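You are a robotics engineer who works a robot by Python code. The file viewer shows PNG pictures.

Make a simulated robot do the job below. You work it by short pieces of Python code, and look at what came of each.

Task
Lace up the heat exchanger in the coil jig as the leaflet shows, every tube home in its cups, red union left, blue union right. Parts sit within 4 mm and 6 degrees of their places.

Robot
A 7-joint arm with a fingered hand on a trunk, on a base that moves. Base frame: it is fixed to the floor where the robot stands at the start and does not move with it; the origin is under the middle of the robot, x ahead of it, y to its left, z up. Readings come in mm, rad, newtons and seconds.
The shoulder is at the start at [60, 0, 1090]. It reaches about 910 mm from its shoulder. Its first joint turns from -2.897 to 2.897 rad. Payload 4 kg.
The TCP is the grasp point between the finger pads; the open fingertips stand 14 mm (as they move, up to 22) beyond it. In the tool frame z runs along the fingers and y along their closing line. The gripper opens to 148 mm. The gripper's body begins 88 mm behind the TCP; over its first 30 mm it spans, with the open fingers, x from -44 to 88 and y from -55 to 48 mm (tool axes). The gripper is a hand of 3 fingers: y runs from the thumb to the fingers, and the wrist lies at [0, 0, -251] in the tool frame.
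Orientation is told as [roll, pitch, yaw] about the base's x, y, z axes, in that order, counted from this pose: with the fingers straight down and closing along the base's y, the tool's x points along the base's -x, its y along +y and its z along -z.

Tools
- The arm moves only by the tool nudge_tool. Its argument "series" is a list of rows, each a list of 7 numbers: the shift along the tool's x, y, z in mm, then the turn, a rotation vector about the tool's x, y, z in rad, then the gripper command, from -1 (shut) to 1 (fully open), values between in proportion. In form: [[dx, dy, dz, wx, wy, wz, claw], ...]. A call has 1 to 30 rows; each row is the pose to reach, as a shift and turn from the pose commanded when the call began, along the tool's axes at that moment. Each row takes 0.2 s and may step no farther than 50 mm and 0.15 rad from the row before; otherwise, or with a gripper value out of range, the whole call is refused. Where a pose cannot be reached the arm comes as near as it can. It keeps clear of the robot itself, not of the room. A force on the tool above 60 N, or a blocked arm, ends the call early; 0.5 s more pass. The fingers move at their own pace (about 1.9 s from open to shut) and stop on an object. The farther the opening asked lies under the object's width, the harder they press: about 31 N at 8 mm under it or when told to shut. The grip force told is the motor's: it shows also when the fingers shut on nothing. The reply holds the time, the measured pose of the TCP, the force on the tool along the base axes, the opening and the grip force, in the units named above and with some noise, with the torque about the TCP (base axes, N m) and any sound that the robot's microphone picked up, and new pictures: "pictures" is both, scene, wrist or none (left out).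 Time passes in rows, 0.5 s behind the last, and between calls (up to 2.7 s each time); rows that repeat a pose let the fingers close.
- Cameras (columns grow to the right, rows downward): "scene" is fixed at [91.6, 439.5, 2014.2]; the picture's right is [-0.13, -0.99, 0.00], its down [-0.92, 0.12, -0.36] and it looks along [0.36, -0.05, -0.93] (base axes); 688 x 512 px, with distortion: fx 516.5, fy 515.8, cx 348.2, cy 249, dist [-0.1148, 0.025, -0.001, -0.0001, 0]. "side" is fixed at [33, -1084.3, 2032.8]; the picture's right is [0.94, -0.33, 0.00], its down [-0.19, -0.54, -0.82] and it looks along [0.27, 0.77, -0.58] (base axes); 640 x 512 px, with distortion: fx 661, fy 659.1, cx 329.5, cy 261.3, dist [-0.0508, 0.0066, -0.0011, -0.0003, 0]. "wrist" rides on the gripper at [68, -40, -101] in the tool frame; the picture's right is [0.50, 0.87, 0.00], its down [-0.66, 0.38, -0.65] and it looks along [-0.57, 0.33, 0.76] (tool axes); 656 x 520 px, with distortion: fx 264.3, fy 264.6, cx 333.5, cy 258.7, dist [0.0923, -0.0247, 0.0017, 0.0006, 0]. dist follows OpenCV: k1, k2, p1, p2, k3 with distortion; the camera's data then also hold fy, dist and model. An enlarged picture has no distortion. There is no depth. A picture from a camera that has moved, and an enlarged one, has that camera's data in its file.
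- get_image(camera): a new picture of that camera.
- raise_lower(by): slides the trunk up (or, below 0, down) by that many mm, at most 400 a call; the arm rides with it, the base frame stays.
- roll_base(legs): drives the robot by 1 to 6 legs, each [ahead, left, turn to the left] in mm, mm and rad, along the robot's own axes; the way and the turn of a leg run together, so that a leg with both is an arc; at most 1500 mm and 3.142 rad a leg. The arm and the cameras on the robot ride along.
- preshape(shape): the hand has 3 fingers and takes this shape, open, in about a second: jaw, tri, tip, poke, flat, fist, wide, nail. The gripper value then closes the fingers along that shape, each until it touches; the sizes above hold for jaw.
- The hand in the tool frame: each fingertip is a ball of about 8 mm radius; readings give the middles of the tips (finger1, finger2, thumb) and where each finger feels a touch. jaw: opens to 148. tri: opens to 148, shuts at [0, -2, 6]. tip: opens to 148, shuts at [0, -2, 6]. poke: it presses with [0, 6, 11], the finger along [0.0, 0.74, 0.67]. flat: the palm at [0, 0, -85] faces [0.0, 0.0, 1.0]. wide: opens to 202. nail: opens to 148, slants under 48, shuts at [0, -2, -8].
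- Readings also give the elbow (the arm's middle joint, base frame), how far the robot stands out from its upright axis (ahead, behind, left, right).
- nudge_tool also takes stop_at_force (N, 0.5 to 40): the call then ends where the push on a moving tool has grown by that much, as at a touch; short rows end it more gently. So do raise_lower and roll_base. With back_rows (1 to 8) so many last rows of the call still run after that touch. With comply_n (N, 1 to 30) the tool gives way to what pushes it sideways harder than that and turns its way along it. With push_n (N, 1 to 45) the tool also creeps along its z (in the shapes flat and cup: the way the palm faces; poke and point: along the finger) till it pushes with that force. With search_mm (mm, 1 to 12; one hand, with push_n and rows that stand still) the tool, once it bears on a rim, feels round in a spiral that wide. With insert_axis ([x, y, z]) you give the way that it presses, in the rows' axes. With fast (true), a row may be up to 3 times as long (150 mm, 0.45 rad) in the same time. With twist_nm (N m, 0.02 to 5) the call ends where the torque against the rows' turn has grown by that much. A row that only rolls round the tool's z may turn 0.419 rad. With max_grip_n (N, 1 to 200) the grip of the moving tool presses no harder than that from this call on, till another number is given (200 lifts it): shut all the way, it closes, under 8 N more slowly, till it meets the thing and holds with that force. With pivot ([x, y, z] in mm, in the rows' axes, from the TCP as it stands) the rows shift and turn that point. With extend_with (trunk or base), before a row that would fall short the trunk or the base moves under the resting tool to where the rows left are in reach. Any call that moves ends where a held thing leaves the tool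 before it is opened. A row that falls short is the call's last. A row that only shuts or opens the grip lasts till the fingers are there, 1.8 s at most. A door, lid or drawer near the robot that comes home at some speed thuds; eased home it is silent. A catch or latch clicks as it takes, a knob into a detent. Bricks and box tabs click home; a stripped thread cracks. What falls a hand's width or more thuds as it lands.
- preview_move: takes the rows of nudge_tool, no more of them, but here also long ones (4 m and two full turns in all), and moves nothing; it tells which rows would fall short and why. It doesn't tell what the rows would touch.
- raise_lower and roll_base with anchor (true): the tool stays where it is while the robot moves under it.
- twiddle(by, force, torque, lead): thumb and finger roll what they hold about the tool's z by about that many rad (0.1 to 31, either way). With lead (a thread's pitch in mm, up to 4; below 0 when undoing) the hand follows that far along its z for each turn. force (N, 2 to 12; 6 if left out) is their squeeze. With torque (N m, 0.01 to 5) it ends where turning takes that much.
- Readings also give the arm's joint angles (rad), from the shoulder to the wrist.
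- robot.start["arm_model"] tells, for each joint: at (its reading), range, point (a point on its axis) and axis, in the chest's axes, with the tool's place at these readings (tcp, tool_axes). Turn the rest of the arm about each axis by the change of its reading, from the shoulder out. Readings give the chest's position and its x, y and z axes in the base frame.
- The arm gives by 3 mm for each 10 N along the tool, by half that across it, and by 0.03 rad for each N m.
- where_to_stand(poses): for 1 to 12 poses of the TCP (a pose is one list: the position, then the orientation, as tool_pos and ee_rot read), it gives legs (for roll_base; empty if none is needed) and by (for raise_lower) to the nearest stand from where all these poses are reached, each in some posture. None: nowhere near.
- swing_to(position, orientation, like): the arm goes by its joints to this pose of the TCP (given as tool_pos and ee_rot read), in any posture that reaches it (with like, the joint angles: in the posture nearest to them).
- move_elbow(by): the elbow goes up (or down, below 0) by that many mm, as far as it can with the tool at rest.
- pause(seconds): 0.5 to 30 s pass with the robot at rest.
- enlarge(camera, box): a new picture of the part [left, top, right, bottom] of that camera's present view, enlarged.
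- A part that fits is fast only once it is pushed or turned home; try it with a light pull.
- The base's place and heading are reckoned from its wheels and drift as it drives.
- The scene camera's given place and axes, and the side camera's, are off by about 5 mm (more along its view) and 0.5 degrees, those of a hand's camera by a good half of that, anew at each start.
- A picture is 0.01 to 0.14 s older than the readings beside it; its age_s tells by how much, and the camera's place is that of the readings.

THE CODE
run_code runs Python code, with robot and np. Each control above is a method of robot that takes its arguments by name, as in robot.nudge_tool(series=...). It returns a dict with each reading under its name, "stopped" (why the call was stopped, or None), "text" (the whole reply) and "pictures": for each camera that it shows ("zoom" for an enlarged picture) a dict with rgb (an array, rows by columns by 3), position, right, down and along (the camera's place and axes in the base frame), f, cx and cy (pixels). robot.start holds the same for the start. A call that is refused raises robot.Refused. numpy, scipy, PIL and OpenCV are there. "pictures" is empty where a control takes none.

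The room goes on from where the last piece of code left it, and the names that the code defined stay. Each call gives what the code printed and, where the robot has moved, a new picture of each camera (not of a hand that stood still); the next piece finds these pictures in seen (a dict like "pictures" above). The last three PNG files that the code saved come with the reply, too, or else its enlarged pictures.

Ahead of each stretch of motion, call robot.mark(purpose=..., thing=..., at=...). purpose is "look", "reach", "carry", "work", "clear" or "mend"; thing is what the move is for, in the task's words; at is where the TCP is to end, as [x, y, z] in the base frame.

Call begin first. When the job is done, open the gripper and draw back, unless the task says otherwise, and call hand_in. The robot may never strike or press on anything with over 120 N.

Request:
begin()

```text
The code runs in /workdir/runs/start0.
t: 0.0
tool_pos: [394.8, 36.4, 1255.6]
ee_rot: [0.001, 0.002, 0.0]
wrist_force: [0.1, 0.0, -0.7]
moment: [-0.01, 0.0, 0.01]
finger_gap: 147.7
grip_force: 0.0
shape: jaw
fingertips: [[71.6, 40.8, 6.4], [-71.6, 41.3, 6.2], [0.6, -82.3, 6.3]]
joint angles: [-0.19, -0.049, -0.075, 1.487, -0.003, 1.702, -1.456]
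elbow: [79.1, -1.3, 1426.1]
trunk travel left (down, up): [-525.0, 65.0]
robot x, y, heading: [0.8, -0.4, 0.001]
stands out: [477.0, 285.0, 342.0, 261.0]
chest position: [0.0, -0.2, 1089.8]
chest axes: [[1.0, 0.0, 0.0], [0.0, 1.0, -0.0001], [0.0, 0.0001, 1.0]]
at 0 s; pictures: scene, wrist, side
```

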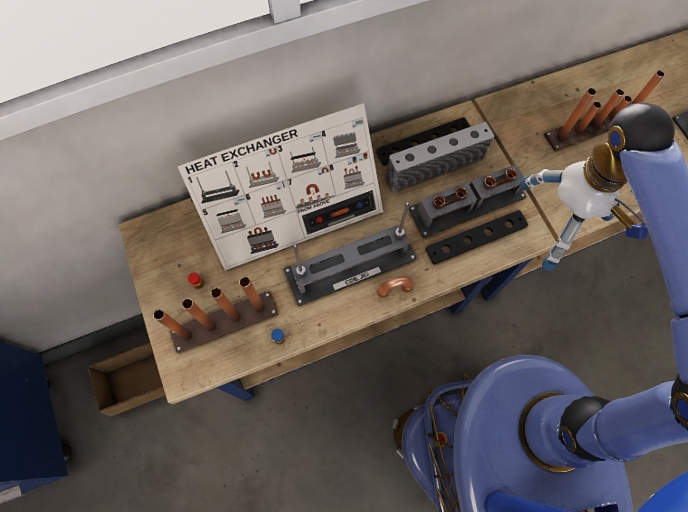

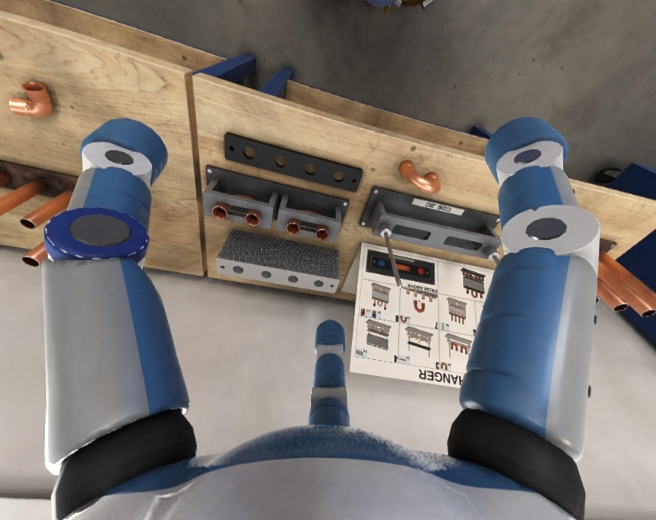

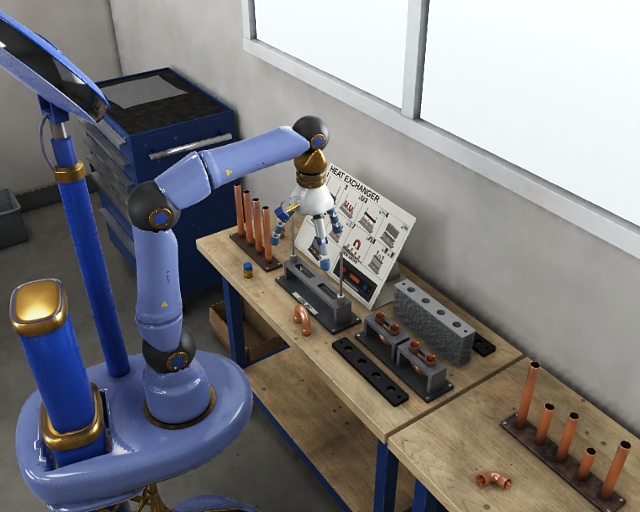

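```python
import numpy as np, cv2
from PIL import Image
print(robot.start.keys())
for k,v in robot.start['pictures'].items():
    print(k,{a:(b if a!='rgb' else b.shape) for a,b in v.items()})
def save(p,n):
    Image.fromarray(p['rgb']).save(n)
r=robot.enlarge(camera='scene',box=[170,95,395,275]); save(r['pictures']['zoom'],'a.png')
print(r['text']); print({a:(b if a!='rgb' else b.shape) for a,b in r['pictures']['zoom'].items()})
r=robot.enlarge(camera='scene',box=[180,130,290,220]); save(r['pictures']['zoom'],'b.png')
r=robot.enlarge(camera='scene',box=[270,110,380,200]); save(r['pictures']['zoom'],'c.png')
print(robot.start['arm_model'])
```

```text
dict_keys(['stopped', 'text', 't', 'tool_pos', 'ee_rot', 'wrist_force', 'moment', 'finger_gap', 'grip_force', 'shape', 'fingertips', 'joint angles', 'elbow', 'trunk travel left (down, up)', 'robot x, y, heading', 'stands out', 'chest position', 'chest axes', 'pictures', 'arm_model'])
scene {'position': array([  91.6,  439.5, 2014.2]), 'right': array([-0.1339, -0.991 ,  0.    ]), 'down': array([-0.9249,  0.125 , -0.3591]), 'along': array([ 0.3558, -0.0481, -0.9333]), 'f': 516.5, 'cx': 348.2, 'cy': 249.0, 'fy': 515.8, 'dist': array([-1.148e-01,  2.500e-02, -1.000e-03, -1.000e-04,  0.000e+00]), 'model': 'radial', 'age_s': 0.095, 'rgb': (512, 688, 3)}
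wrist {'position': array([ 325.3,   -1.9, 1357.1]), 'right': array([-0.501 ,  0.8654, -0.0016]), 'down': array([0.6545, 0.3802, 0.6536]), 'along': array([ 0.5662,  0.3265, -0.7569]), 'f': 264.3, 'cx': 333.5, 'cy': 258.7, 'fy': 264.6, 'dist': array([ 0.0923, -0.0247,  0.0017,  0.0006,  0.    ]), 'model': 'radial', 'age_s': 0.04, 'rgb': (520, 656, 3)}
side {'position': array([   33. , -1084.3,  2032.8]), 'right': array([ 0.943 , -0.3328,  0.    ]), 'down': array([-0.1921, -0.5444, -0.8165]), 'along': array([ 0.2717,  0.77  , -0.5773]), 'f': 661.0, 'cx': 329.5, 'cy': 261.3, 'fy': 659.1, 'dist': array([-0.0508,  0.0066, -0.0011, -0.0003,  0.    ]), 'model': 'radial', 'age_s': 0.057, 'rgb': (512, 640, 3)}
2.77 times; it has an f, cx and cy of its own
{'position': array([  91.6,  439.5, 2014.2]), 'right': array([-0.1339, -0.991 ,  0.    ]), 'down': array([-0.9249,  0.125 , -0.3591]), 'along': array([ 0.3558, -0.0481, -0.9333]), 'f': 1428.6, 'cx': 530.8, 'cy': 436.2, 'age_s': 0.095, 'rgb': (510, 688, 3)}
{'at': [-0.19007, -0.04817, -0.0747, 1.48737, -0.00367, 1.70222, -1.45595], 'range': [[-2.86234, 2.86234], [-1.46608, 2.05949], [-2.56563, 2.56563], [0.03491, 2.56563], [-2.86234, 2.86234], [-2.00713, 2.00713], [-3.00197, 3.00197]], 'point': [[60.0, -0.1, -161.7], [60.0, -0.1, 0.2], [55.2, -1.0, 101.1], [80.3, 1.0, 338.2], [177.5, 12.1, 387.9], [394.1, 37.1, 416.7], [394.1, 37.1, 346.7]], 'axis': [[0.0, 0.0001, -1.0], [-0.1889, 0.982, 0.0001], [-0.0473, -0.0092, 0.9988], [-0.1151, 0.9933, 0.0037], [0.9848, 0.1137, 0.1311], [-0.1146, 0.9934, 0.0], [0.0, 0.0, -1.0]], 'slides': [False, False, False, False, False, False, False], 'tcp': [394.1, 37.1, 166.1], 'tool_axes': [[-1.0, -0.0001, 0.0], [-0.0001, 1.0, 0.0], [0.0, 0.0, -1.0]]}
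at 0 s; pictures: a.png, b.png, c.png
```

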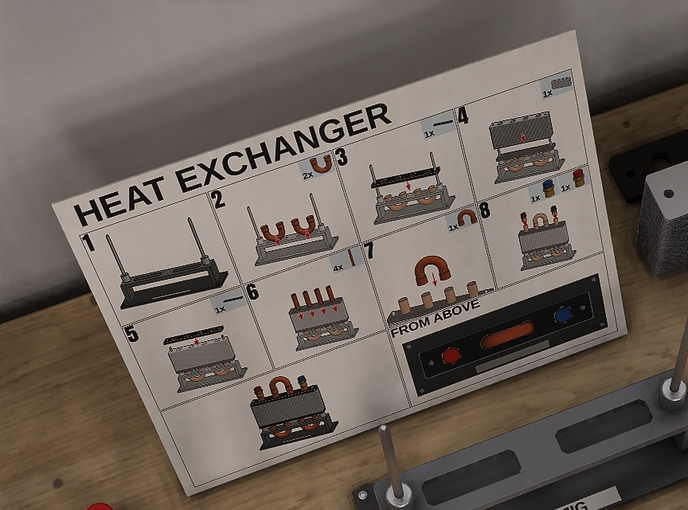

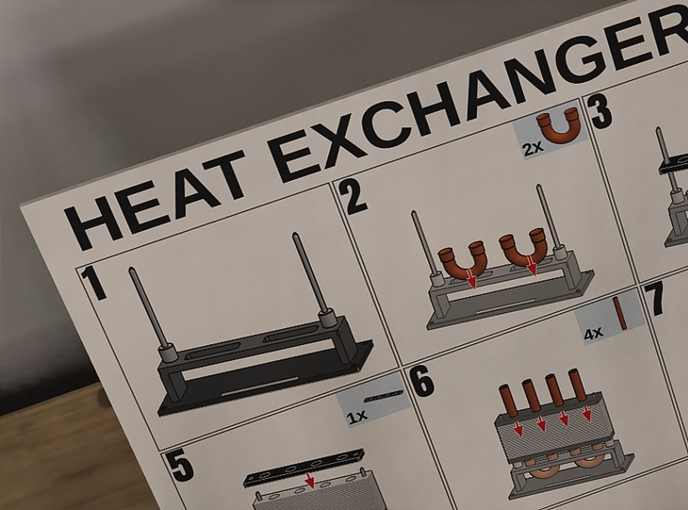

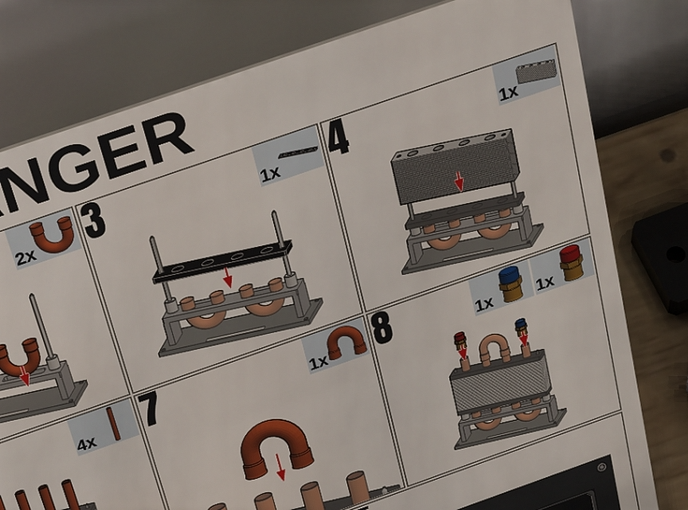

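```python
def zoom(cam,box,n):
    r=robot.enlarge(camera=cam,box=box); p=r['pictures']['zoom']; save(p,n); return p
Z={}
Z['l1']=zoom('scene',[205,185,315,270],'a.png')
Z['l2']=zoom('scene',[285,160,395,245],'b.png')
Z['all']=zoom('scene',[270,110,540,320],'c.png')
```

```text
at 0 s; pictures: a.png, b.png, c.png
```

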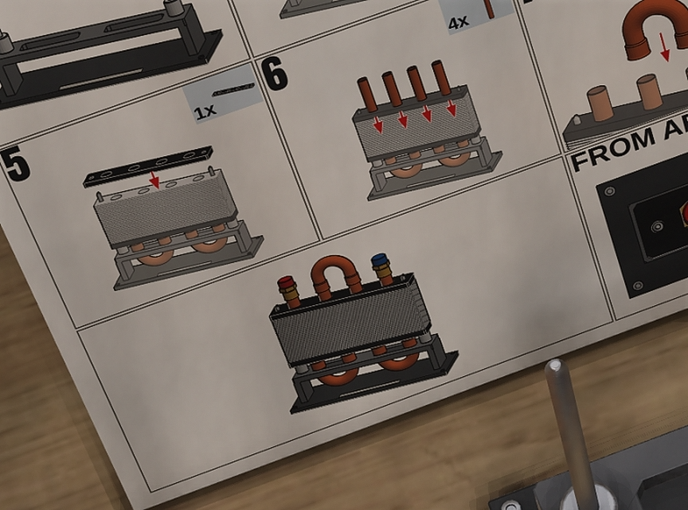

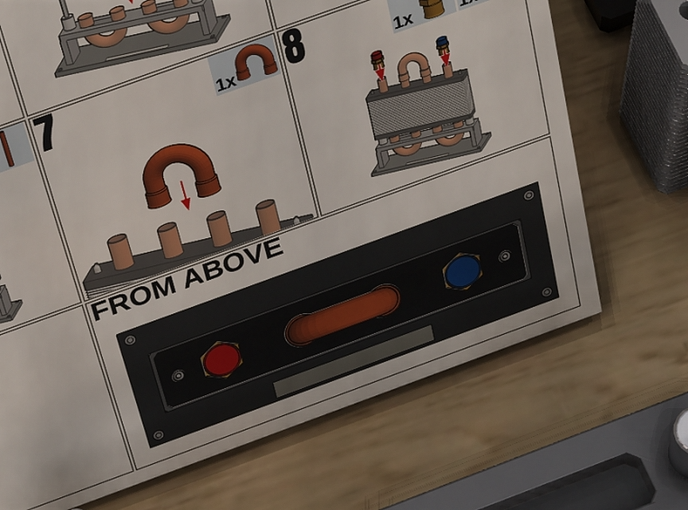

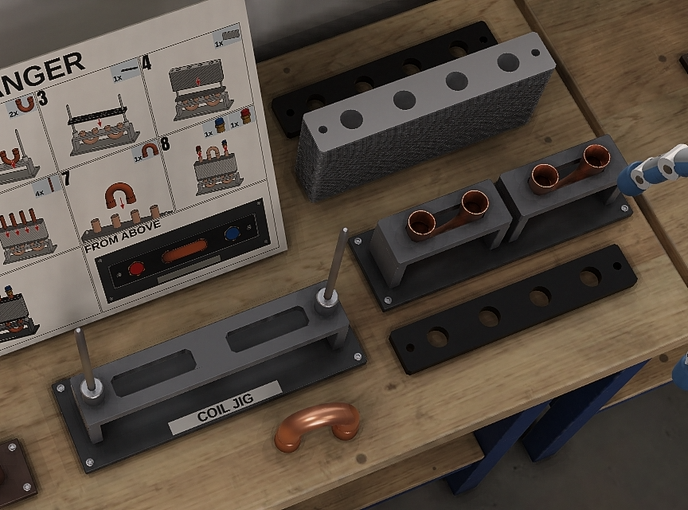

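```python
Z['jig']=zoom('scene',[275,195,425,315],'a.png')
Z['right']=zoom('scene',[400,160,540,270],'b.png')
Z['fin']=zoom('scene',[370,105,505,205],'c.png')
```

```text
at 0 s; pictures: a.png, b.png, c.png
```

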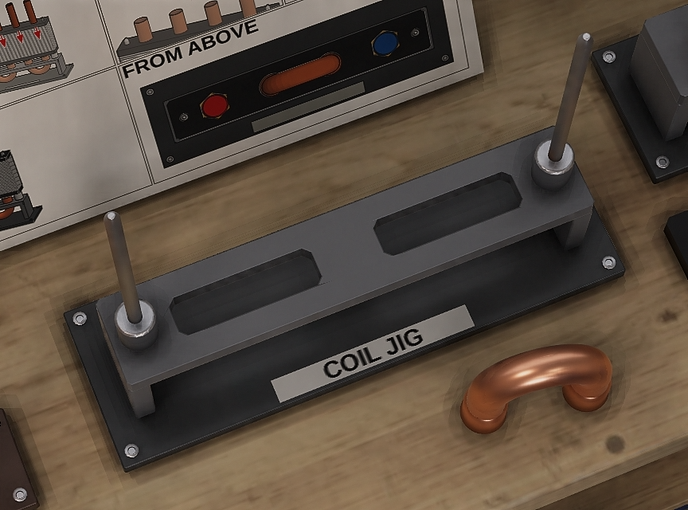

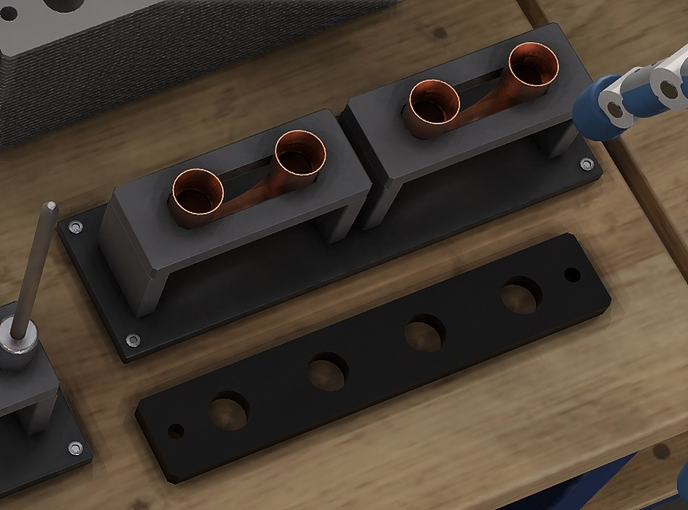

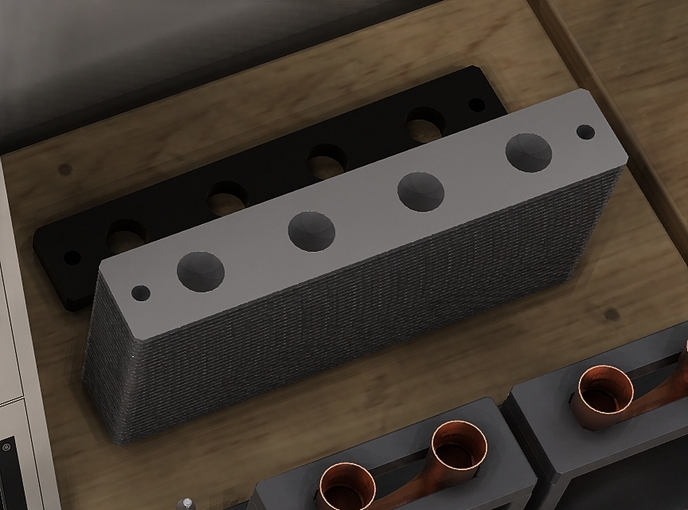

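```python
Z['tubes']=zoom('scene',[145,255,300,370],'a.png')
Z['s1']=zoom('side',[215,170,375,345],'b.png')
Z['s2']=zoom('side',[320,270,510,420],'c.png')
```

```text
at 0 s; pictures: a.png, b.png, c.png
```

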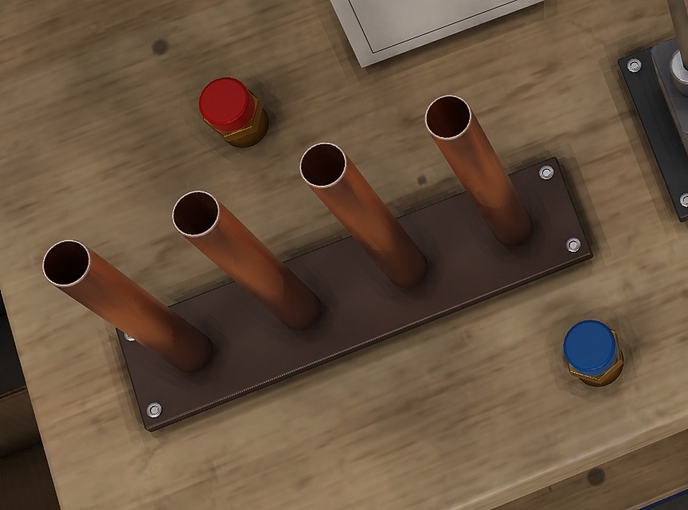

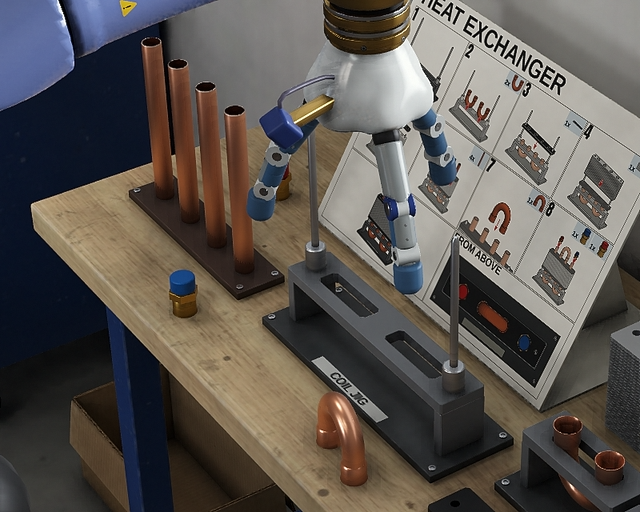

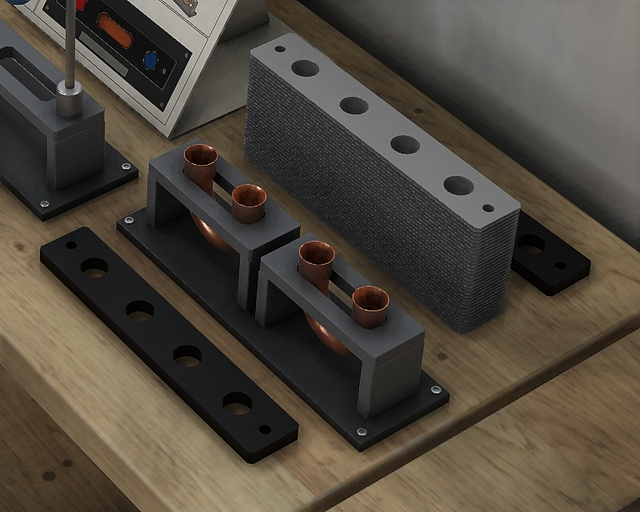

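```python
import pickle
def ray(p,u,v):
    if 'dist' in p:
        K=np.array([[p['f'],0,p['cx']],[0,p['fy'],p['cy']],[0,0,1]])
        x,y=cv2.undistortPointsIter(np.array([[[u,v]]],float),K,np.array(p['dist']),None,None,(3,100,1e-10))[0,0]
    else:
        x,y=(u-p['cx'])/p['f'],(v-p['cy'])/p.get('fy',p['f'])
    d=p['along']+x*p['right']+y*p['down']
    return np.array(p['position'],float),d/np.linalg.norm(d)
def proj(p,X):
    X=np.atleast_2d(np.array(X,float))-p['position']
    z=X@p['along']; x=X@p['right']/z; y=X@p['down']/z
    if 'dist' in p:
        k1,k2,p1,p2,k3=p['dist']; r2=x*x+y*y; k=1+k1*r2+k2*r2*r2+k3*r2**3
        x,y=x*k+2*p1*x*y+p2*(r2+2*x*x), y*k+p1*(r2+2*y*y)+2*p2*x*y
    return np.stack([p['cx']+p['f']*x,p['cy']+p.get('fy',p['f'])*y],-1).squeeze()
def tri(*obs):
    A=np.zeros((3,3));b=np.zeros(3);R=[]
    for p,u,v in obs:
        o,d=ray(p,u,v);M=np.eye(3)-np.outer(d,d);A+=M;b+=M@o;R.append((o,M))
    X=np.linalg.solve(A,b)
    return X,[round(float(np.linalg.norm(M@(X-o))),1) for o,M in R]
def onz(p,u,v,z):
    o,d=ray(p,u,v);return o+d*(z-o[2])/d[2]
np.set_printoptions(precision=1,suppress=True,linewidth=160)
print('rodR',tri((Z['jig'],585,36),(Z['s1'],456,241)))
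print('jig screw FR',tri((Z['jig'],608,263),(Z['s1'],432,468)))
print('jig screw FL',tri((Z['jig'],131,451),(Z['s1'],272,316)))
print('fin small R',tri((Z['fin'],585,132),(Z['s2'],488,208)))
print('fin small L',tri((Z['fin'],140,293),(Z['s2'],280,49)))
print('plate small R',tri((Z['right'],572,275),(Z['s2'],265,429)))
print('plate small L',tri((Z['right'],176,431),(Z['s2'],71,245)))
print('cup1',tri((Z['right'],198,191),(Z['s2'],200,155)))
print('cup2',tri((Z['right'],300,153),(Z['s2'],248,195)))
print('cup3',tri((Z['right'],434,102),(Z['s2'],317,252)))
print('cup4',tri((Z['right'],533,64),(Z['s2'],370,298)))
print('t1',tri((Z['tubes'],66,263),(Z['s1'],151,41)))
print('t4',tri((Z['tubes'],448,117),(Z['s1'],234,110)))
print('blue',tri((Z['tubes'],589,345),(Z['s1'],181,277)))
Z['w1']=zoom('wrist',[190,110,380,300],'a.png')
Z['w2']=zoom('wrist',[340,140,520,300],'b.png')
Z['s3']=zoom('side',[260,245,370,345],'c.png')
```

```text
rodR (array([ 541.4,  255.5, 1049.7]), [1.9, 1.9])
jig screw FR (array([506.1, 222.8, 814.8]), [0.3, 0.3])
jig screw FL (array([430.1, 511.3, 812.2]), [1.3, 1.3])
fin small R (array([781.2,  -4.9, 918.8]), [0.0, 0.0])
fin small L (array([718.8, 232.5, 917. ]), [1.6, 1.6])
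plate small R (array([571.4, -70.8, 818.3]), [1.5, 1.5])
plate small L (array([508.3, 166.5, 816.8]), [0.1, 0.1])
cup1 (array([610.6, 147.5, 898.8]), [0.9, 0.9])
cup2 (array([625.8,  89.5, 899.5]), [0.2, 0.2])
cup3 (array([647. ,  11.7, 899.9]), [0.7, 0.7])
cup4 (array([662.2, -46.5, 900.1]), [0.6, 0.6])
t1 (array([ 380.5,  785.6, 1011.2]), [3.3, 3.3])
t4 (array([ 426.9,  606.4, 1013.7]), [2.9, 2.9])
blue (array([348.4, 568.5, 844.3]), [2.2, 2.2])
at 0 s; pictures: a.png, b.png, c.png
```

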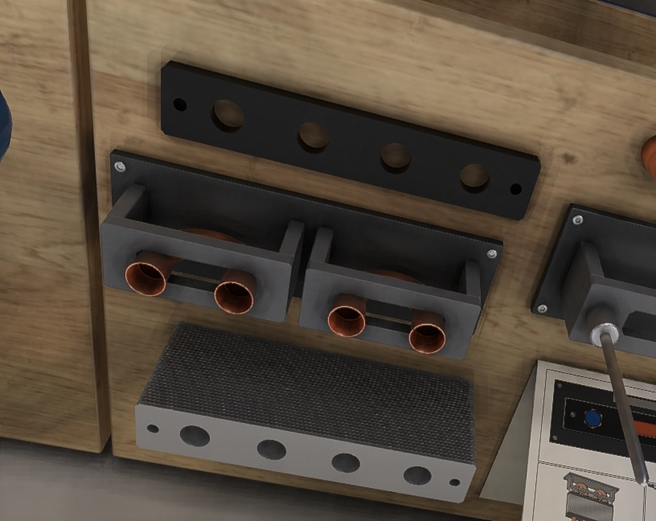

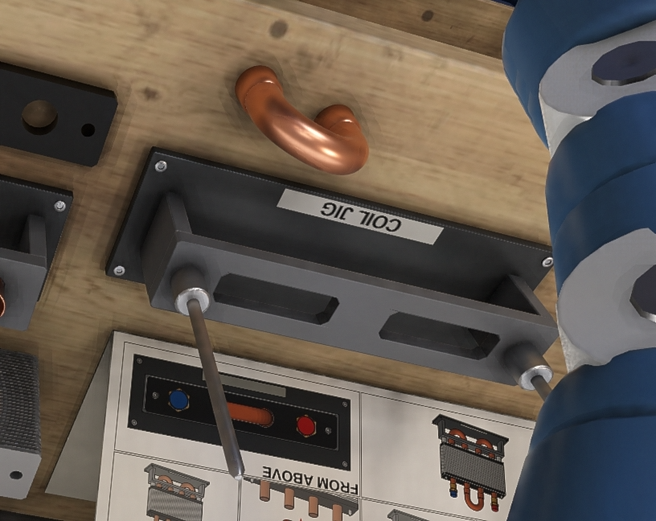

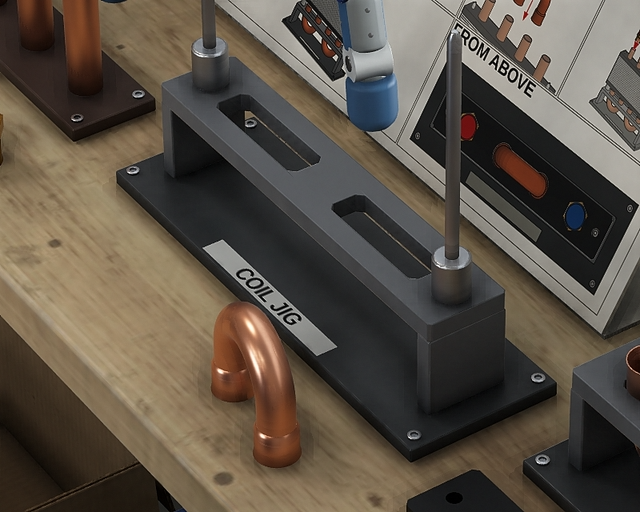

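```python
for i in range(3):
    r=robot.get_image(camera='wrist'); p=r['pictures']['wrist']
    print(r['text'][:300]); print(np.array2string(p['position'],precision=3),np.array2string(p['along'],precision=5),np.array2string(p['right'],precision=5), list(r.keys()))
Z['s4']=zoom('side',[222,175,322,285],'a.png')
Z['s5']=zoom('side',[355,300,460,405],'b.png')
Z['s6']=zoom('side',[325,325,425,415],'c.png')
```

```text
taken
[ 325.3   -1.9 1357.1] [ 0.5662  0.3265 -0.7569] [-0.501   0.8654 -0.0016] ['stopped', 'text', 'taken', 'pictures']
taken
[ 325.3   -1.9 1357.1] [ 0.5662  0.3265 -0.7569] [-0.501   0.8654 -0.0016] ['stopped', 'text', 'taken', 'pictures']
taken
[ 325.3   -1.9 1357.1] [ 0.5662  0.3265 -0.7569] [-0.501   0.8654 -0.0016] ['stopped', 'text', 'taken', 'pictures']
at 0 s; pictures: a.png, b.png, c.png
```

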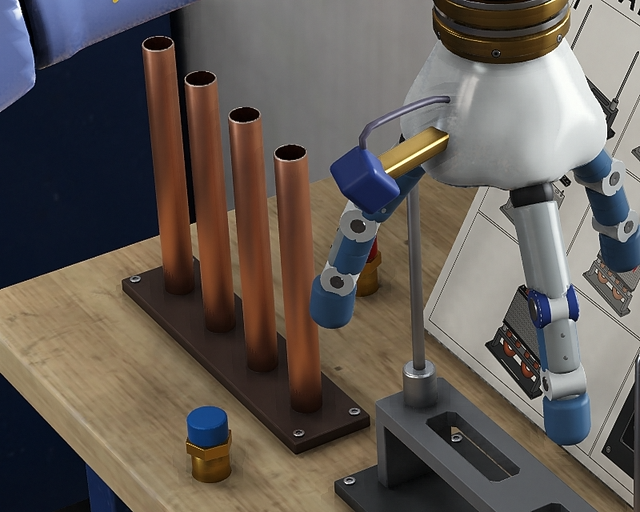

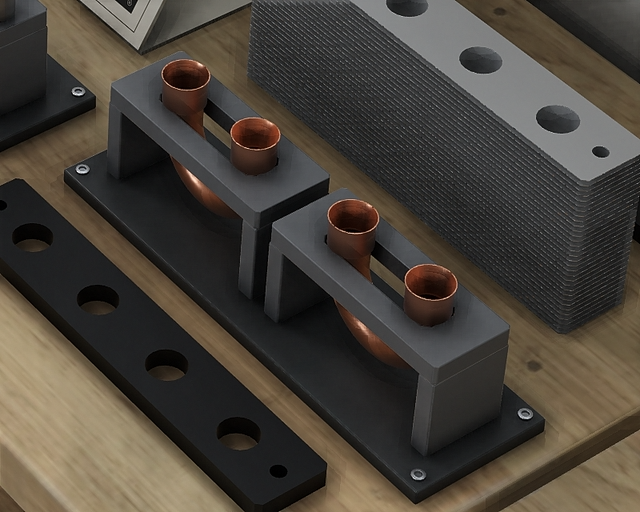

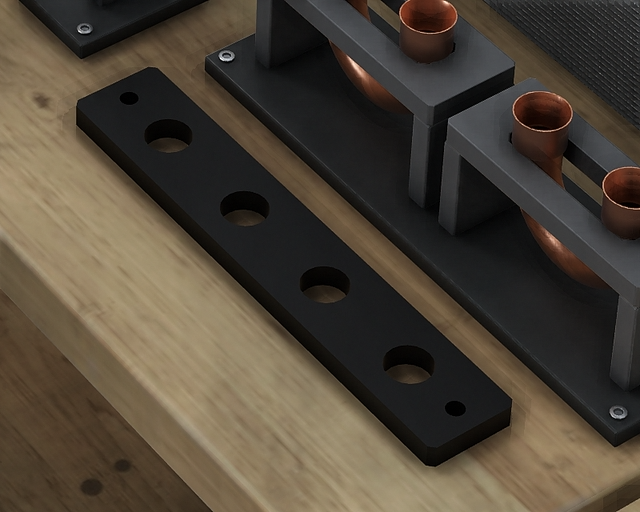

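```python
from scipy.optimize import least_squares
from scipy.spatial.transform import Rotation as Rot
from scipy import sparse
V={}   # name -> dict(p, cam, stand, shot)
def addview(n,p,cam,stand=0,shot=None): V[n]=dict(p=p,cam=cam,stand=stand,shot=shot)
for n in ['jig','right','fin','tubes','all']: addview(n,Z[n],'scene')
for n in ['s1','s2','s3','s4','s5','s6']: addview(n,Z[n],'side')
for n in ['w1','w2']: addview(n,Z[n],'wrist',0,'w0')
OBS={}
def ob(view,sig=1.0,**k):
    for n,uv in k.items(): OBS[(view,n)]=(float(uv[0]),float(uv[1]),sig)
ob('jig',jBL=(80,318),jFL=(131,451),jFR=(608,263),rodL=(111,215),rodR=(585,36),kBL=(609,57),kFL=(662,162),tFR=(20,494))
ob('s3',jFL=(133,170),jFR=(414,435),jBR=(538,378),jBL=(250,123),rodR=(456,34),kFL=(542,460),tFR=(77,118),tBR=(138,94))
ob('w2',jFR=(160,166),jBR=(119,270),jFL=(547,262),rodR=(240,477),kFL=(60,205),p1sL=(87,130))
ob('right',kBL=(75,227),kFL=(133,341),kFR=(587,164),jFR=(75,448),rodR=(51,205),c1=(198,191),c2=(300,153),c3=(434,102),c4=(533,64),p1sL=(176,431),p1sR=(572,275))
ob('s5',kFL=(82,169),kFR=(418,475),kBR=(525,414),jBR=(78,92),c1=(186,74),c2=(255,133),c3=(353,215),c4=(431,281),fsR=(600,151),f4=(557,119),f3=(480,60),p1sR=(278,471))
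ob('s6',p1sL=(129,98),p1sR=(455,408),kFL=(226,56),kFR=(618,412),jFR=(84,28),c3=(542,108))
ob('w1',kFR=(119,166),kFL=(492,254),jFR=(577,219),jBR=(542,308),c4=(146,278),c3=(234,298),c2=(346,321),c1=(427,338),fsR=(152,428),f4=(194,435),f3=(271,449),f2=(345,463),f1=(416,475),fsL=(455,482),p1sR=(180,104),p1sL=(516,189))
ob('fin',fsL=(140,293),f1=(200,271),f2=(311,231),f3=(421,191),f4=(528,152),fsR=(585,132),c2=(459,444),c3=(606,390),p2sR=(476,105),p2sL=(72,258))
ob('s2',fsL=(280,49),f1=(305,68),f2=(354,105),f3=(405,144),f4=(458,185),fsR=(488,208),p2sR=(560,265))
ob('tubes',t1=(66,263),t2=(196,213),t3=(323,164),t4=(448,117),tFL=(154,410),tFR=(573,245),tBR=(546,173),jBL=(634,66),blue=(589,345))
ob('s4',t1=(158,43),t2=(201,78),t3=(244,115),t4=(290,152),tFL=(135,279),tFR=(298,433),tBR=(354,411),jFL=(349,481),jBL=(456,438),blue=(207,417))
LEVEL=[['jBL','jFL','jFR','jBR'],['kBL','kFL','kFR','kBR'],['c1','c2','c3','c4'],['fsL','f1','f2','f3','f4','fsR'],['t1','t2','t3','t4'],['tFL','tFR','tBR'],['p1sL','p1sR','p2sL','p2sR'],['rodL','rodR']]
CAL={'scene':np.zeros(6),'side':np.zeros(6),'wrist':np.zeros(6)}; STAND={0:np.zeros(3)}; SHOT={}; PT={}
def Rz(a): return Rot.from_euler('z',a).as_matrix()
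def corr(p,c,st=None,sh=None):
    R=np.stack([p['right'],p['down'],p['along']],1); u,_,vt=np.linalg.svd(R); R=u@vt
    pos=p['position']+R@c[:3]; R=R@Rot.from_rotvec(c[3:]).as_matrix()
    if sh is not None: pos=pos+sh[:3]; R=Rot.from_rotvec(sh[3:]).as_matrix()@R
    if st is not None:
        Q=Rz(st[2]); pos=Q@pos+[st[0],st[1],0]; R=Q@R
    q=dict(p); q.update(position=pos,right=R[:,0],down=R[:,1],along=R[:,2]); return q
def cview(n,CAL_=None,ST=None,SH=None):
    v=V[n]; CAL_=CAL_ or CAL; ST=ST or STAND; SH=SH if SH is not None else SHOT
    w=v['cam']=='wrist'
    return corr(v['p'],CAL_[v['cam']],ST[v['stand']] if w else None,SH.get(v['shot']) if w else None)
EXTRA=[]
def BA(verbose=True):
    names=sorted({n for _,n in OBS})
    for n in names:
        if n not in PT:
            o=[(cview(v),u,w) for (v,m),(u,w,s) in OBS.items() if m==n]
            pos=np.array([x[0]['position'] for x in o])
            if np.ptp(pos,axis=0).max()>50: PT[n]=tri(*o)[0]
            else:
                zs=[PT[m][2] for g in LEVEL if n in g for m in g if m in PT]
                PT[n]=onz(*o[0],np.mean(zs) if zs else 850)
    shots=sorted({v['shot'] for k,v in V.items() if v['cam']=='wrist' and any(a==k for a,_ in OBS)}); stands=[s for s in STAND if s!=0]
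    for s in shots: SHOT.setdefault(s,np.zeros(6))
    cams=list(CAL)
    x0=np.concatenate([CAL[c] for c in cams]+[STAND[s] for s in stands]+[SHOT[s] for s in shots]+[PT[n] for n in names])
    def un(x):
        i=0;C={};S={0:np.zeros(3)};H={};P={}
        for c in cams: C[c]=x[i:i+6];i+=6
        for s in stands: S[s]=x[i:i+3];i+=3
        for s in shots: H[s]=x[i:i+6];i+=6
        for n in names: P[n]=x[i:i+3];i+=3
        return C,S,H,P
    byv={}
    for (v,n),o in OBS.items(): byv.setdefault(v,[]).append((n,o))
    def res(x,det=False):
        C,S,H,P=un(x);r=[];D=[]
        for v,l in byv.items():
            q=cview(v,C,S,H);O=np.array([o for _,o in l])
            e=(np.atleast_2d(proj(q,[P[n] for n,_ in l]))-O[:,:2])
            r.append((e/O[:,2:]).ravel())
            if det: D+=[(v,n,ee) for (n,_),ee in zip(l,e)]
        if det: return D
        for c in cams:
            r.append(C[c]/(np.array([2.5,2.5,3,.005,.005,.005]) if c=='wrist' else np.array([4,4,8,.008,.008,.008])))
        for s in stands: r.append(S[s]/[30,30,.05])
        for s in shots: r.append(H[s]/[.5,.5,.5,.0015,.0015,.0015])
        for g in LEVEL:
            z=np.array([P[n][2] for n in g if n in P])
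            if len(z)>1: r.append((z-z.mean())/0.15)
        for f in EXTRA: r.append(np.atleast_1d(f(P,C,S,H)))
        return np.concatenate(r)
    s=least_squares(res,x0,x_scale='jac',loss='soft_l1',f_scale=2.0)
    C,S,H,P=un(s.x);CAL.update(C);STAND.update(S);SHOT.update(H);PT.update(P)
    D=res(s.x,True)
    if verbose:
        print('rms',np.sqrt(np.mean([e@e for *_,e in D])),'worst',[(v,n,e.round(1).tolist()) for v,n,e in sorted(D,key=lambda d:-d[2]@d[2])[:5]])
        for c in cams: print(c,CAL[c][:3],np.degrees(CAL[c][3:]).round(2).tolist())
        for k in stands: print('stand',k,STAND[k][:2],np.degrees(STAND[k][2]))
    return s
s=BA()
d=PT['jFL']-PT['jFR']; TH=np.arctan2(-d[0],d[1]); print('yaw',np.degrees(TH))
for n in sorted(PT): print(n,PT[n],Rz(-TH)@PT[n])
```

```text
rms 0.5367515012775155 worst [('s6', 'c3', [-0.3, 1.7]), ('w2', 'rodR', [-1.5, -0.7]), ('s3', 'rodR', [-0.5, -1.3]), ('fin', 'c3', [-0.8, -0.8]), ('w1', 'c4', [-0.6, 0.8])]
scene [ 1.  -1.6  7.2] [0.13, 0.45, -0.61]
side [-0.9 -1.1 -5.9] [0.18, 0.15, 0.07]
wrist [ 0.7 -0.2  0.3] [-0.04, 0.4, 0.18]
yaw 15.29295430401774
blue [348.8 552.9 864. ] [482.3 441.3 864. ]
c1 [611.3 141.  911.7] [626.8 -25.2 911.7]
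c2 [627.   83.4 911.7] [626.8 -84.9 911.7]
c3 [648.    6.6 911.7] [ 626.8 -164.5  911.7]
c4 [663.8 -51.3 911.7] [ 626.8 -224.5  911.7]
f1 [726.6 194.7 929.4] [752.2  -3.8 929.4]
f2 [742.4 137.1 929.4] [752.3 -63.6 929.4]
f3 [758.   79.1 929.4] [ 752.  -123.6  929.4]
f4 [773.7  21.5 929.4] [ 752.  -183.3  929.4]
fsL [717.9 225.9 929.4] [752.1  28.6 929.4]
fsR [782.2  -9.3 929.4] [ 752.  -215.3  929.4]
jBL [510.  519.1 830.8] [628.9 366.2 830.8]
jBR [587.3 235.8 830.7] [628.7  72.6 830.7]
jFL [429.  497.2 830.7] [544.9 366.5 830.7]
jFR [506.4 214.  830.7] [544.9  72.8 830.7]
kBL [635.8 191.3 830.7] [663.7  16.9 830.7]
kBR [710.5 -82.6 830.7] [ 663.6 -267.1  830.7]
kFL [564.4 171.9 830.7] [589.7  16.9 830.7]
kFR [ 639.3 -102.   830.7] [ 589.8 -267.   830.7]
p1sL [509.3 158.5 831.4] [533.1  18.6 831.4]
p1sR [573.1 -76.4 831.4] [ 532.7 -224.8  831.4]
p2sL [799.9 239.1 831.4] [834.6  19.7 831.4]
p2sR [868.7   5.5 831.4] [ 839.4 -223.8  831.4]
rodL [ 476.8  484.2 1063.9] [ 587.6  341.3 1063.9]
rodR [ 541.   249.5 1063.9] [ 587.6   97.9 1063.9]
t1 [ 378.3  765.6 1029.5] [ 566.9  638.7 1029.5]
t2 [ 394.4  707.6 1029.5] [ 567.1  578.5 1029.5]
t3 [ 410.   650.  1029.5] [ 566.9  518.8 1029.5]
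t4 [ 425.6  592.4 1029.5] [ 566.8  459.1 1029.5]
tBR [453.9 572.3 830.9] [588.8 432.3 830.9]
tFL [350.1 785.8 830.9] [545.  665.6 830.9]
tFR [411.7 560.4 830.9] [544.9 432.  830.9]
at 0 s; pictures: none, as the robot has not moved
```

```python
EXTRA[:]=[lambda P,C,S,H:[(np.linalg.norm(P[a]-P[b])-d)/0.2 for a,b,d in [('f1','f4',180),('t1','t4',180),('c1','c2',60),('c3','c4',60)]]]
s=BA()
d=PT['jFL']-PT['jFR']; TH=np.arctan2(-d[0],d[1]); print('yaw',np.degrees(TH))
def B(X): return Rz(-TH)@np.array(X,float)
def W(b): return Rz(TH)@np.array(b,float)
for n in ['rodL','rodR','jFL','jFR','jBL','c1','c2','c3','c4','p1sL','p1sR','fsL','fsR','t1','t4','blue']: print(n,B(PT[n]))
def T(*o):
    X,e=tri(*[(cview(v),u,w) for v,u,w in o]); return B(X),e
def Zb(v,u,w,z): return B(onz(cview(v),u,w,z))
print('collar R top',T(('jig',554,158),('s3',452,258),('w2',192,301)))
print('collar L top',T(('jig',135,318),('s3',209,46),('w2',535,377)))
print('jig top FR corner',T(('jig',593,205),('s3',428,325),('w2',177,233)))
print('jig top FL corner',T(('jig',127,385),('s3',163,83)))
print('jig base FR top corner',T(('jig',624,270),('s3',411,452),('w2',152,148)))
print('rack top FR',T(('s5',438,372),('w1',103,222)))
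zt=T(('jig',593,205),('s3',428,325),('w2',177,233))[0][2]
print('slotL',[Zb('jig',u,v,zt) for u,v in [(175,297),(170,307),(179,329),(188,334),(316,287),(322,277),(313,254),(303,249)]])
print('slotR',[Zb('jig',u,v,zt) for u,v in [(378,217),(373,227),(381,249),(390,254),(517,207),(522,198),(514,177),(505,172)]])
z1=PT['p1sL'][2]
print('plate',[Zb('s6',u,v,z1) for u,v in [(77,100),(148,67),(158,68),(511,400),(436,447),(424,447)]])
print('cup dia',np.linalg.norm(Zb('s5',328,215,PT['c3'][2])-Zb('s5',379,215,PT['c3'][2])))
print('tube dia',np.linalg.norm(Zb('s4',274,152,PT['t4'][2])-Zb('s4',306.5,152,PT['t4'][2])))
print('hole',np.linalg.norm(Zb('s6',383,364,z1)-Zb('s6',434,364,z1)),np.linalg.norm(Zb('s6',444.5,408,z1)-Zb('s6',466,408,z1)))
print('finhole',np.linalg.norm(Zb('fin',505,152,PT['f4'][2])-Zb('fin',552,152,PT['f4'][2])),np.linalg.norm(Zb('fin',576,132,PT['f4'][2])-Zb('fin',595,132,PT['f4'][2])))
print('fin',[Zb('fin',u,v,PT['f4'][2]) for u,v in [(103,260),(99,268),(132,337),(141,340),(624,165),(628,158),(591,92),(583,89)]])
print('rod dia',np.linalg.norm(Zb('s3',447.5,60,1050)-Zb('s3',461.5,60,1050)))
# plate thickness
q=cview('s6'); X=onz(q,424,447,z1)
for t in (8,10,12): print(t,proj(q,X-[0,0,t]))
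def crop(p,c,r=40,k=8,name='a.png',pts=()):
    im=p['rgb'];u,v=int(round(c[0])),int(round(c[1]))
    M=np.array([[k,0,k*(r-u)+k/2-.5],[0,k,k*(r-v)+k/2-.5]],float)
    o=cv2.warpAffine(im,M,(2*r*k,2*r*k),flags=cv2.INTER_CUBIC)
    for a in pts:
        b=M@[a[0],a[1],1]; cv2.circle(o,(int(b[0]),int(b[1])),2,(0,255,0),-1)
    if name: Image.fromarray(o).save(name)
    return o
Z['s7']=zoom('side',[275,270,365,342],'a.png')
Z['sc8']=zoom('scene',[365,255,445,315],'b.png')
Z['sc9']=zoom('scene',[165,255,245,315],'c.png')
```

```text
rms 0.5397530025534857 worst [('s6', 'c3', [-0.2, 1.8]), ('w2', 'rodR', [-1.5, -0.7]), ('s3', 'rodR', [-0.5, -1.3]), ('fin', 'c3', [-0.7, -0.9]), ('w1', 'f1', [0.8, 0.6])]
scene [ 0.6 -1.6  5.8] [0.13, 0.42, -0.6]
side [-0.8 -0.9 -8.3] [0.18, 0.15, 0.07]
wrist [ 0.7 -0.2  0.5] [-0.04, 0.4, 0.19]
yaw 15.287481623479982
rodL [ 588.3  342.3 1063.2]
rodR [ 588.2   98.4 1063.2]
jFL [545.5 367.5 829.5]
jFR [545.5  73.3 829.5]
jBL [629.7 367.3 829.5]
c1 [627.6 -24.9 910.6]
c2 [627.5 -84.9 910.6]
c3 [ 627.5 -164.6  910.7]
c4 [ 627.5 -224.6  910.6]
p1sL [533.6  18.9 830.2]
p1sR [ 533.2 -225.   830.2]
fsL [753.1  28.9 928.3]
fsR [ 753.1 -215.4  928.4]
t1 [ 567.5  640.3 1028.7]
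t4 [ 567.4  460.3 1028.7]
blue [482.7 442.5 862.9]
collar R top (array([587.7,  98.4, 916. ]), [0.5, 0.4, 0.3])
collar L top (array([587.3, 342.4, 917.4]), [0.1, 0.5, 0.6])
jig top FR corner (array([561.1,  82.7, 890.3]), [1.3, 1.9, 3.0])
jig top FL corner (array([563.4, 358.2, 891.5]), [0.8, 0.8])
jig base FR top corner (array([538.3,  65.4, 825.4]), [1.0, 0.8, 1.5])
rack top FR (array([ 604.3, -259.3,  887.8]), [0.1, 0.1])
slotL [array([599.8, 316.7, 890.3]), array([595.4, 321.3, 890.3]), array([581.9, 321.3, 890.3]), array([577.4, 317.8, 890.3]), array([576. , 243.6, 890.3]), array([580.1, 238.4, 890.3]), array([594.3, 237.9, 890.3]), array([599.1, 241.8, 890.3])]
slotR [array([600.9, 196.4, 890.3]), array([596.5, 201.3, 890.3]), array([582.9, 202.2, 890.3]), array([578.3, 198.8, 890.3]), array([577.1, 122.9, 890.3]), array([580.9, 118.2, 890.3]), array([594.1, 117.1, 890.3]), array([598.8, 120.5, 890.3])]
plate [array([512.1,  32.2, 830.2]), array([554. ,  31.9, 830.2]), array([557.6,  28.5, 830.2]), array([ 556.3, -235.4,  830.2]), array([ 511.9, -237.8,  830.2]), array([ 507.7, -234.8,  830.2])]
cup dia 26.59871038693862
tube dia 21.079115051201477
hole 22.56372531238711 9.388519232643212
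finhole 23.4486922327605 9.516315307578594
fin [array([776.8,  37.9, 928.3]), array([773.4,  41.6, 928.3]), array([732.5,  42.6, 928.3]), array([729.3,  39.3, 928.3]), array([ 728.6, -224.2,  928.3]), array([ 731.4, -228. ,  928.3]), array([ 772.9, -229.4,  928.3]), array([ 776. , -226.5,  928.3])]
rod dia 7.2174214238445416
8 [423.  459.8]
10 [422.7 463. ]
12 [422.4 466.2]
at 0 s; pictures: a.png, b.png, c.png
```

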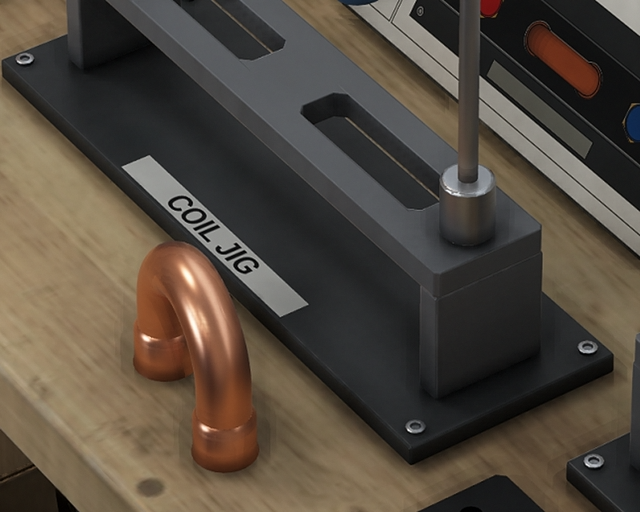

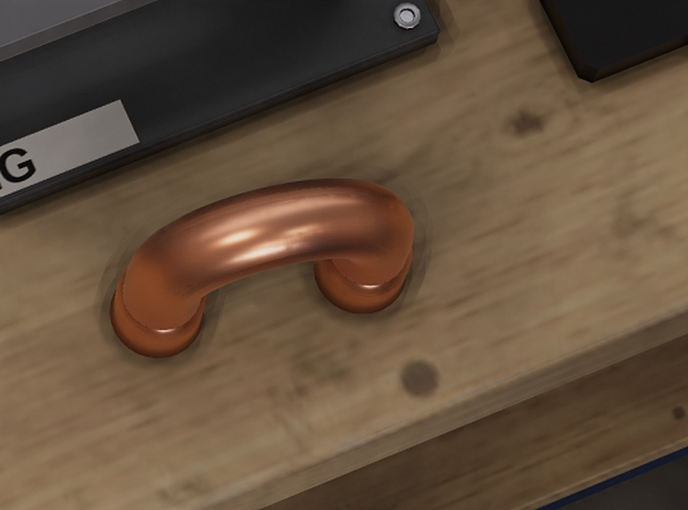

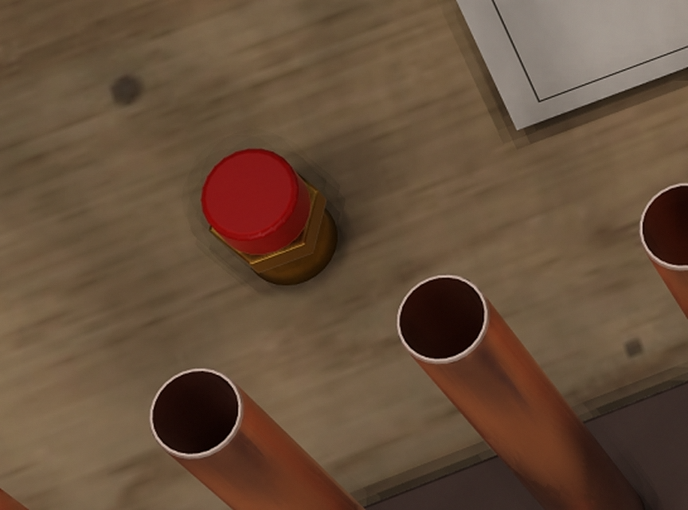

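```python
addview('S0',robot.start['pictures']['scene'],'scene'); addview('D0',robot.start['pictures']['side'],'side')
for n in ['s7']: addview(n,Z[n],'side')
for n in ['sc8','sc9']: addview(n,Z[n],'scene')
ZT=818.2
print('bench edge',[Zb('S0',u,v,ZT) for u,v in [(168,402),(400,314),(545,252),(119,224),(472,98)]])
print('leaflet TR',T(('S0',364,104),('D0',416,218)),'BR',T(('S0',383,213),('D0',370,309)))
zl=T(('S0',364,104),('D0',416,218))[0][2]
print('leaflet TL',Zb('S0',178,165,zl),'BL',Zb('S0',226,269,ZT))
print('red',Zb('sc9',250,194,PT['blue'][2]))
print('bend feet',Zb('sc8',157,313,ZT+3),Zb('sc8',359,269,ZT+3),Zb('s7',162,363,ZT),Zb('s7',225,453,ZT))
print('p2',B(PT['p2sL']),B(PT['p2sR']))
Z['b1']=zoom('scene',[370,270,688,512],'a.png')
Z['b2']=zoom('side',[0,260,420,512],'b.png')
YAW=TH-np.pi/2
def pose(b,yaw=YAW): return list(W(b))+[0,0,yaw]
print(robot.where_to_stand(poses=[pose([837,-102,833]),pose([837,-102,900]),pose([588,220,1100]),pose([533,-103,833]),pose([588,220,930])])['text'])
print(robot.where_to_stand(poses=[pose([837,-102,833]),pose([837,-102,900]),pose([588,220,1270]),pose([533,-103,833]),pose([588,220,930]),pose([567,640,1080]),pose([665,585,860]),pose([470,135,870])])['text'])
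```

```text
bench edge [array([440.2, 728.4, 818.2]), array([429.2, 159. , 818.2]), array([ 432.2, -246.7,  818.2]), array([915.5, 726.8, 818.2]), array([ 920.8, -294.6,  818.2])]
leaflet TR (array([ 834.9,   89. , 1084.4]), [0.6, 0.6]) BR (array([684.6,  90.6, 826.8]), [2.3, 2.3])
leaflet TL [ 841.3  506.1 1084.4] BL [693.5 505.7 818.2]
red [683.  579.6 862.9]
bend feet [493.4 174.8 821.2] [483.4 116.2 821.2] [491.8 173.4 818.2] [482.7 113.5 818.2]
p2 [835.9  20.  830.2] [ 840.6 -224.   830.2]
legs: [[225.0, 0.0, 0.0]]
by: 0.0
legs: None
by: None
at 0 s; pictures: scene, wrist, side, a.png, b.png
```

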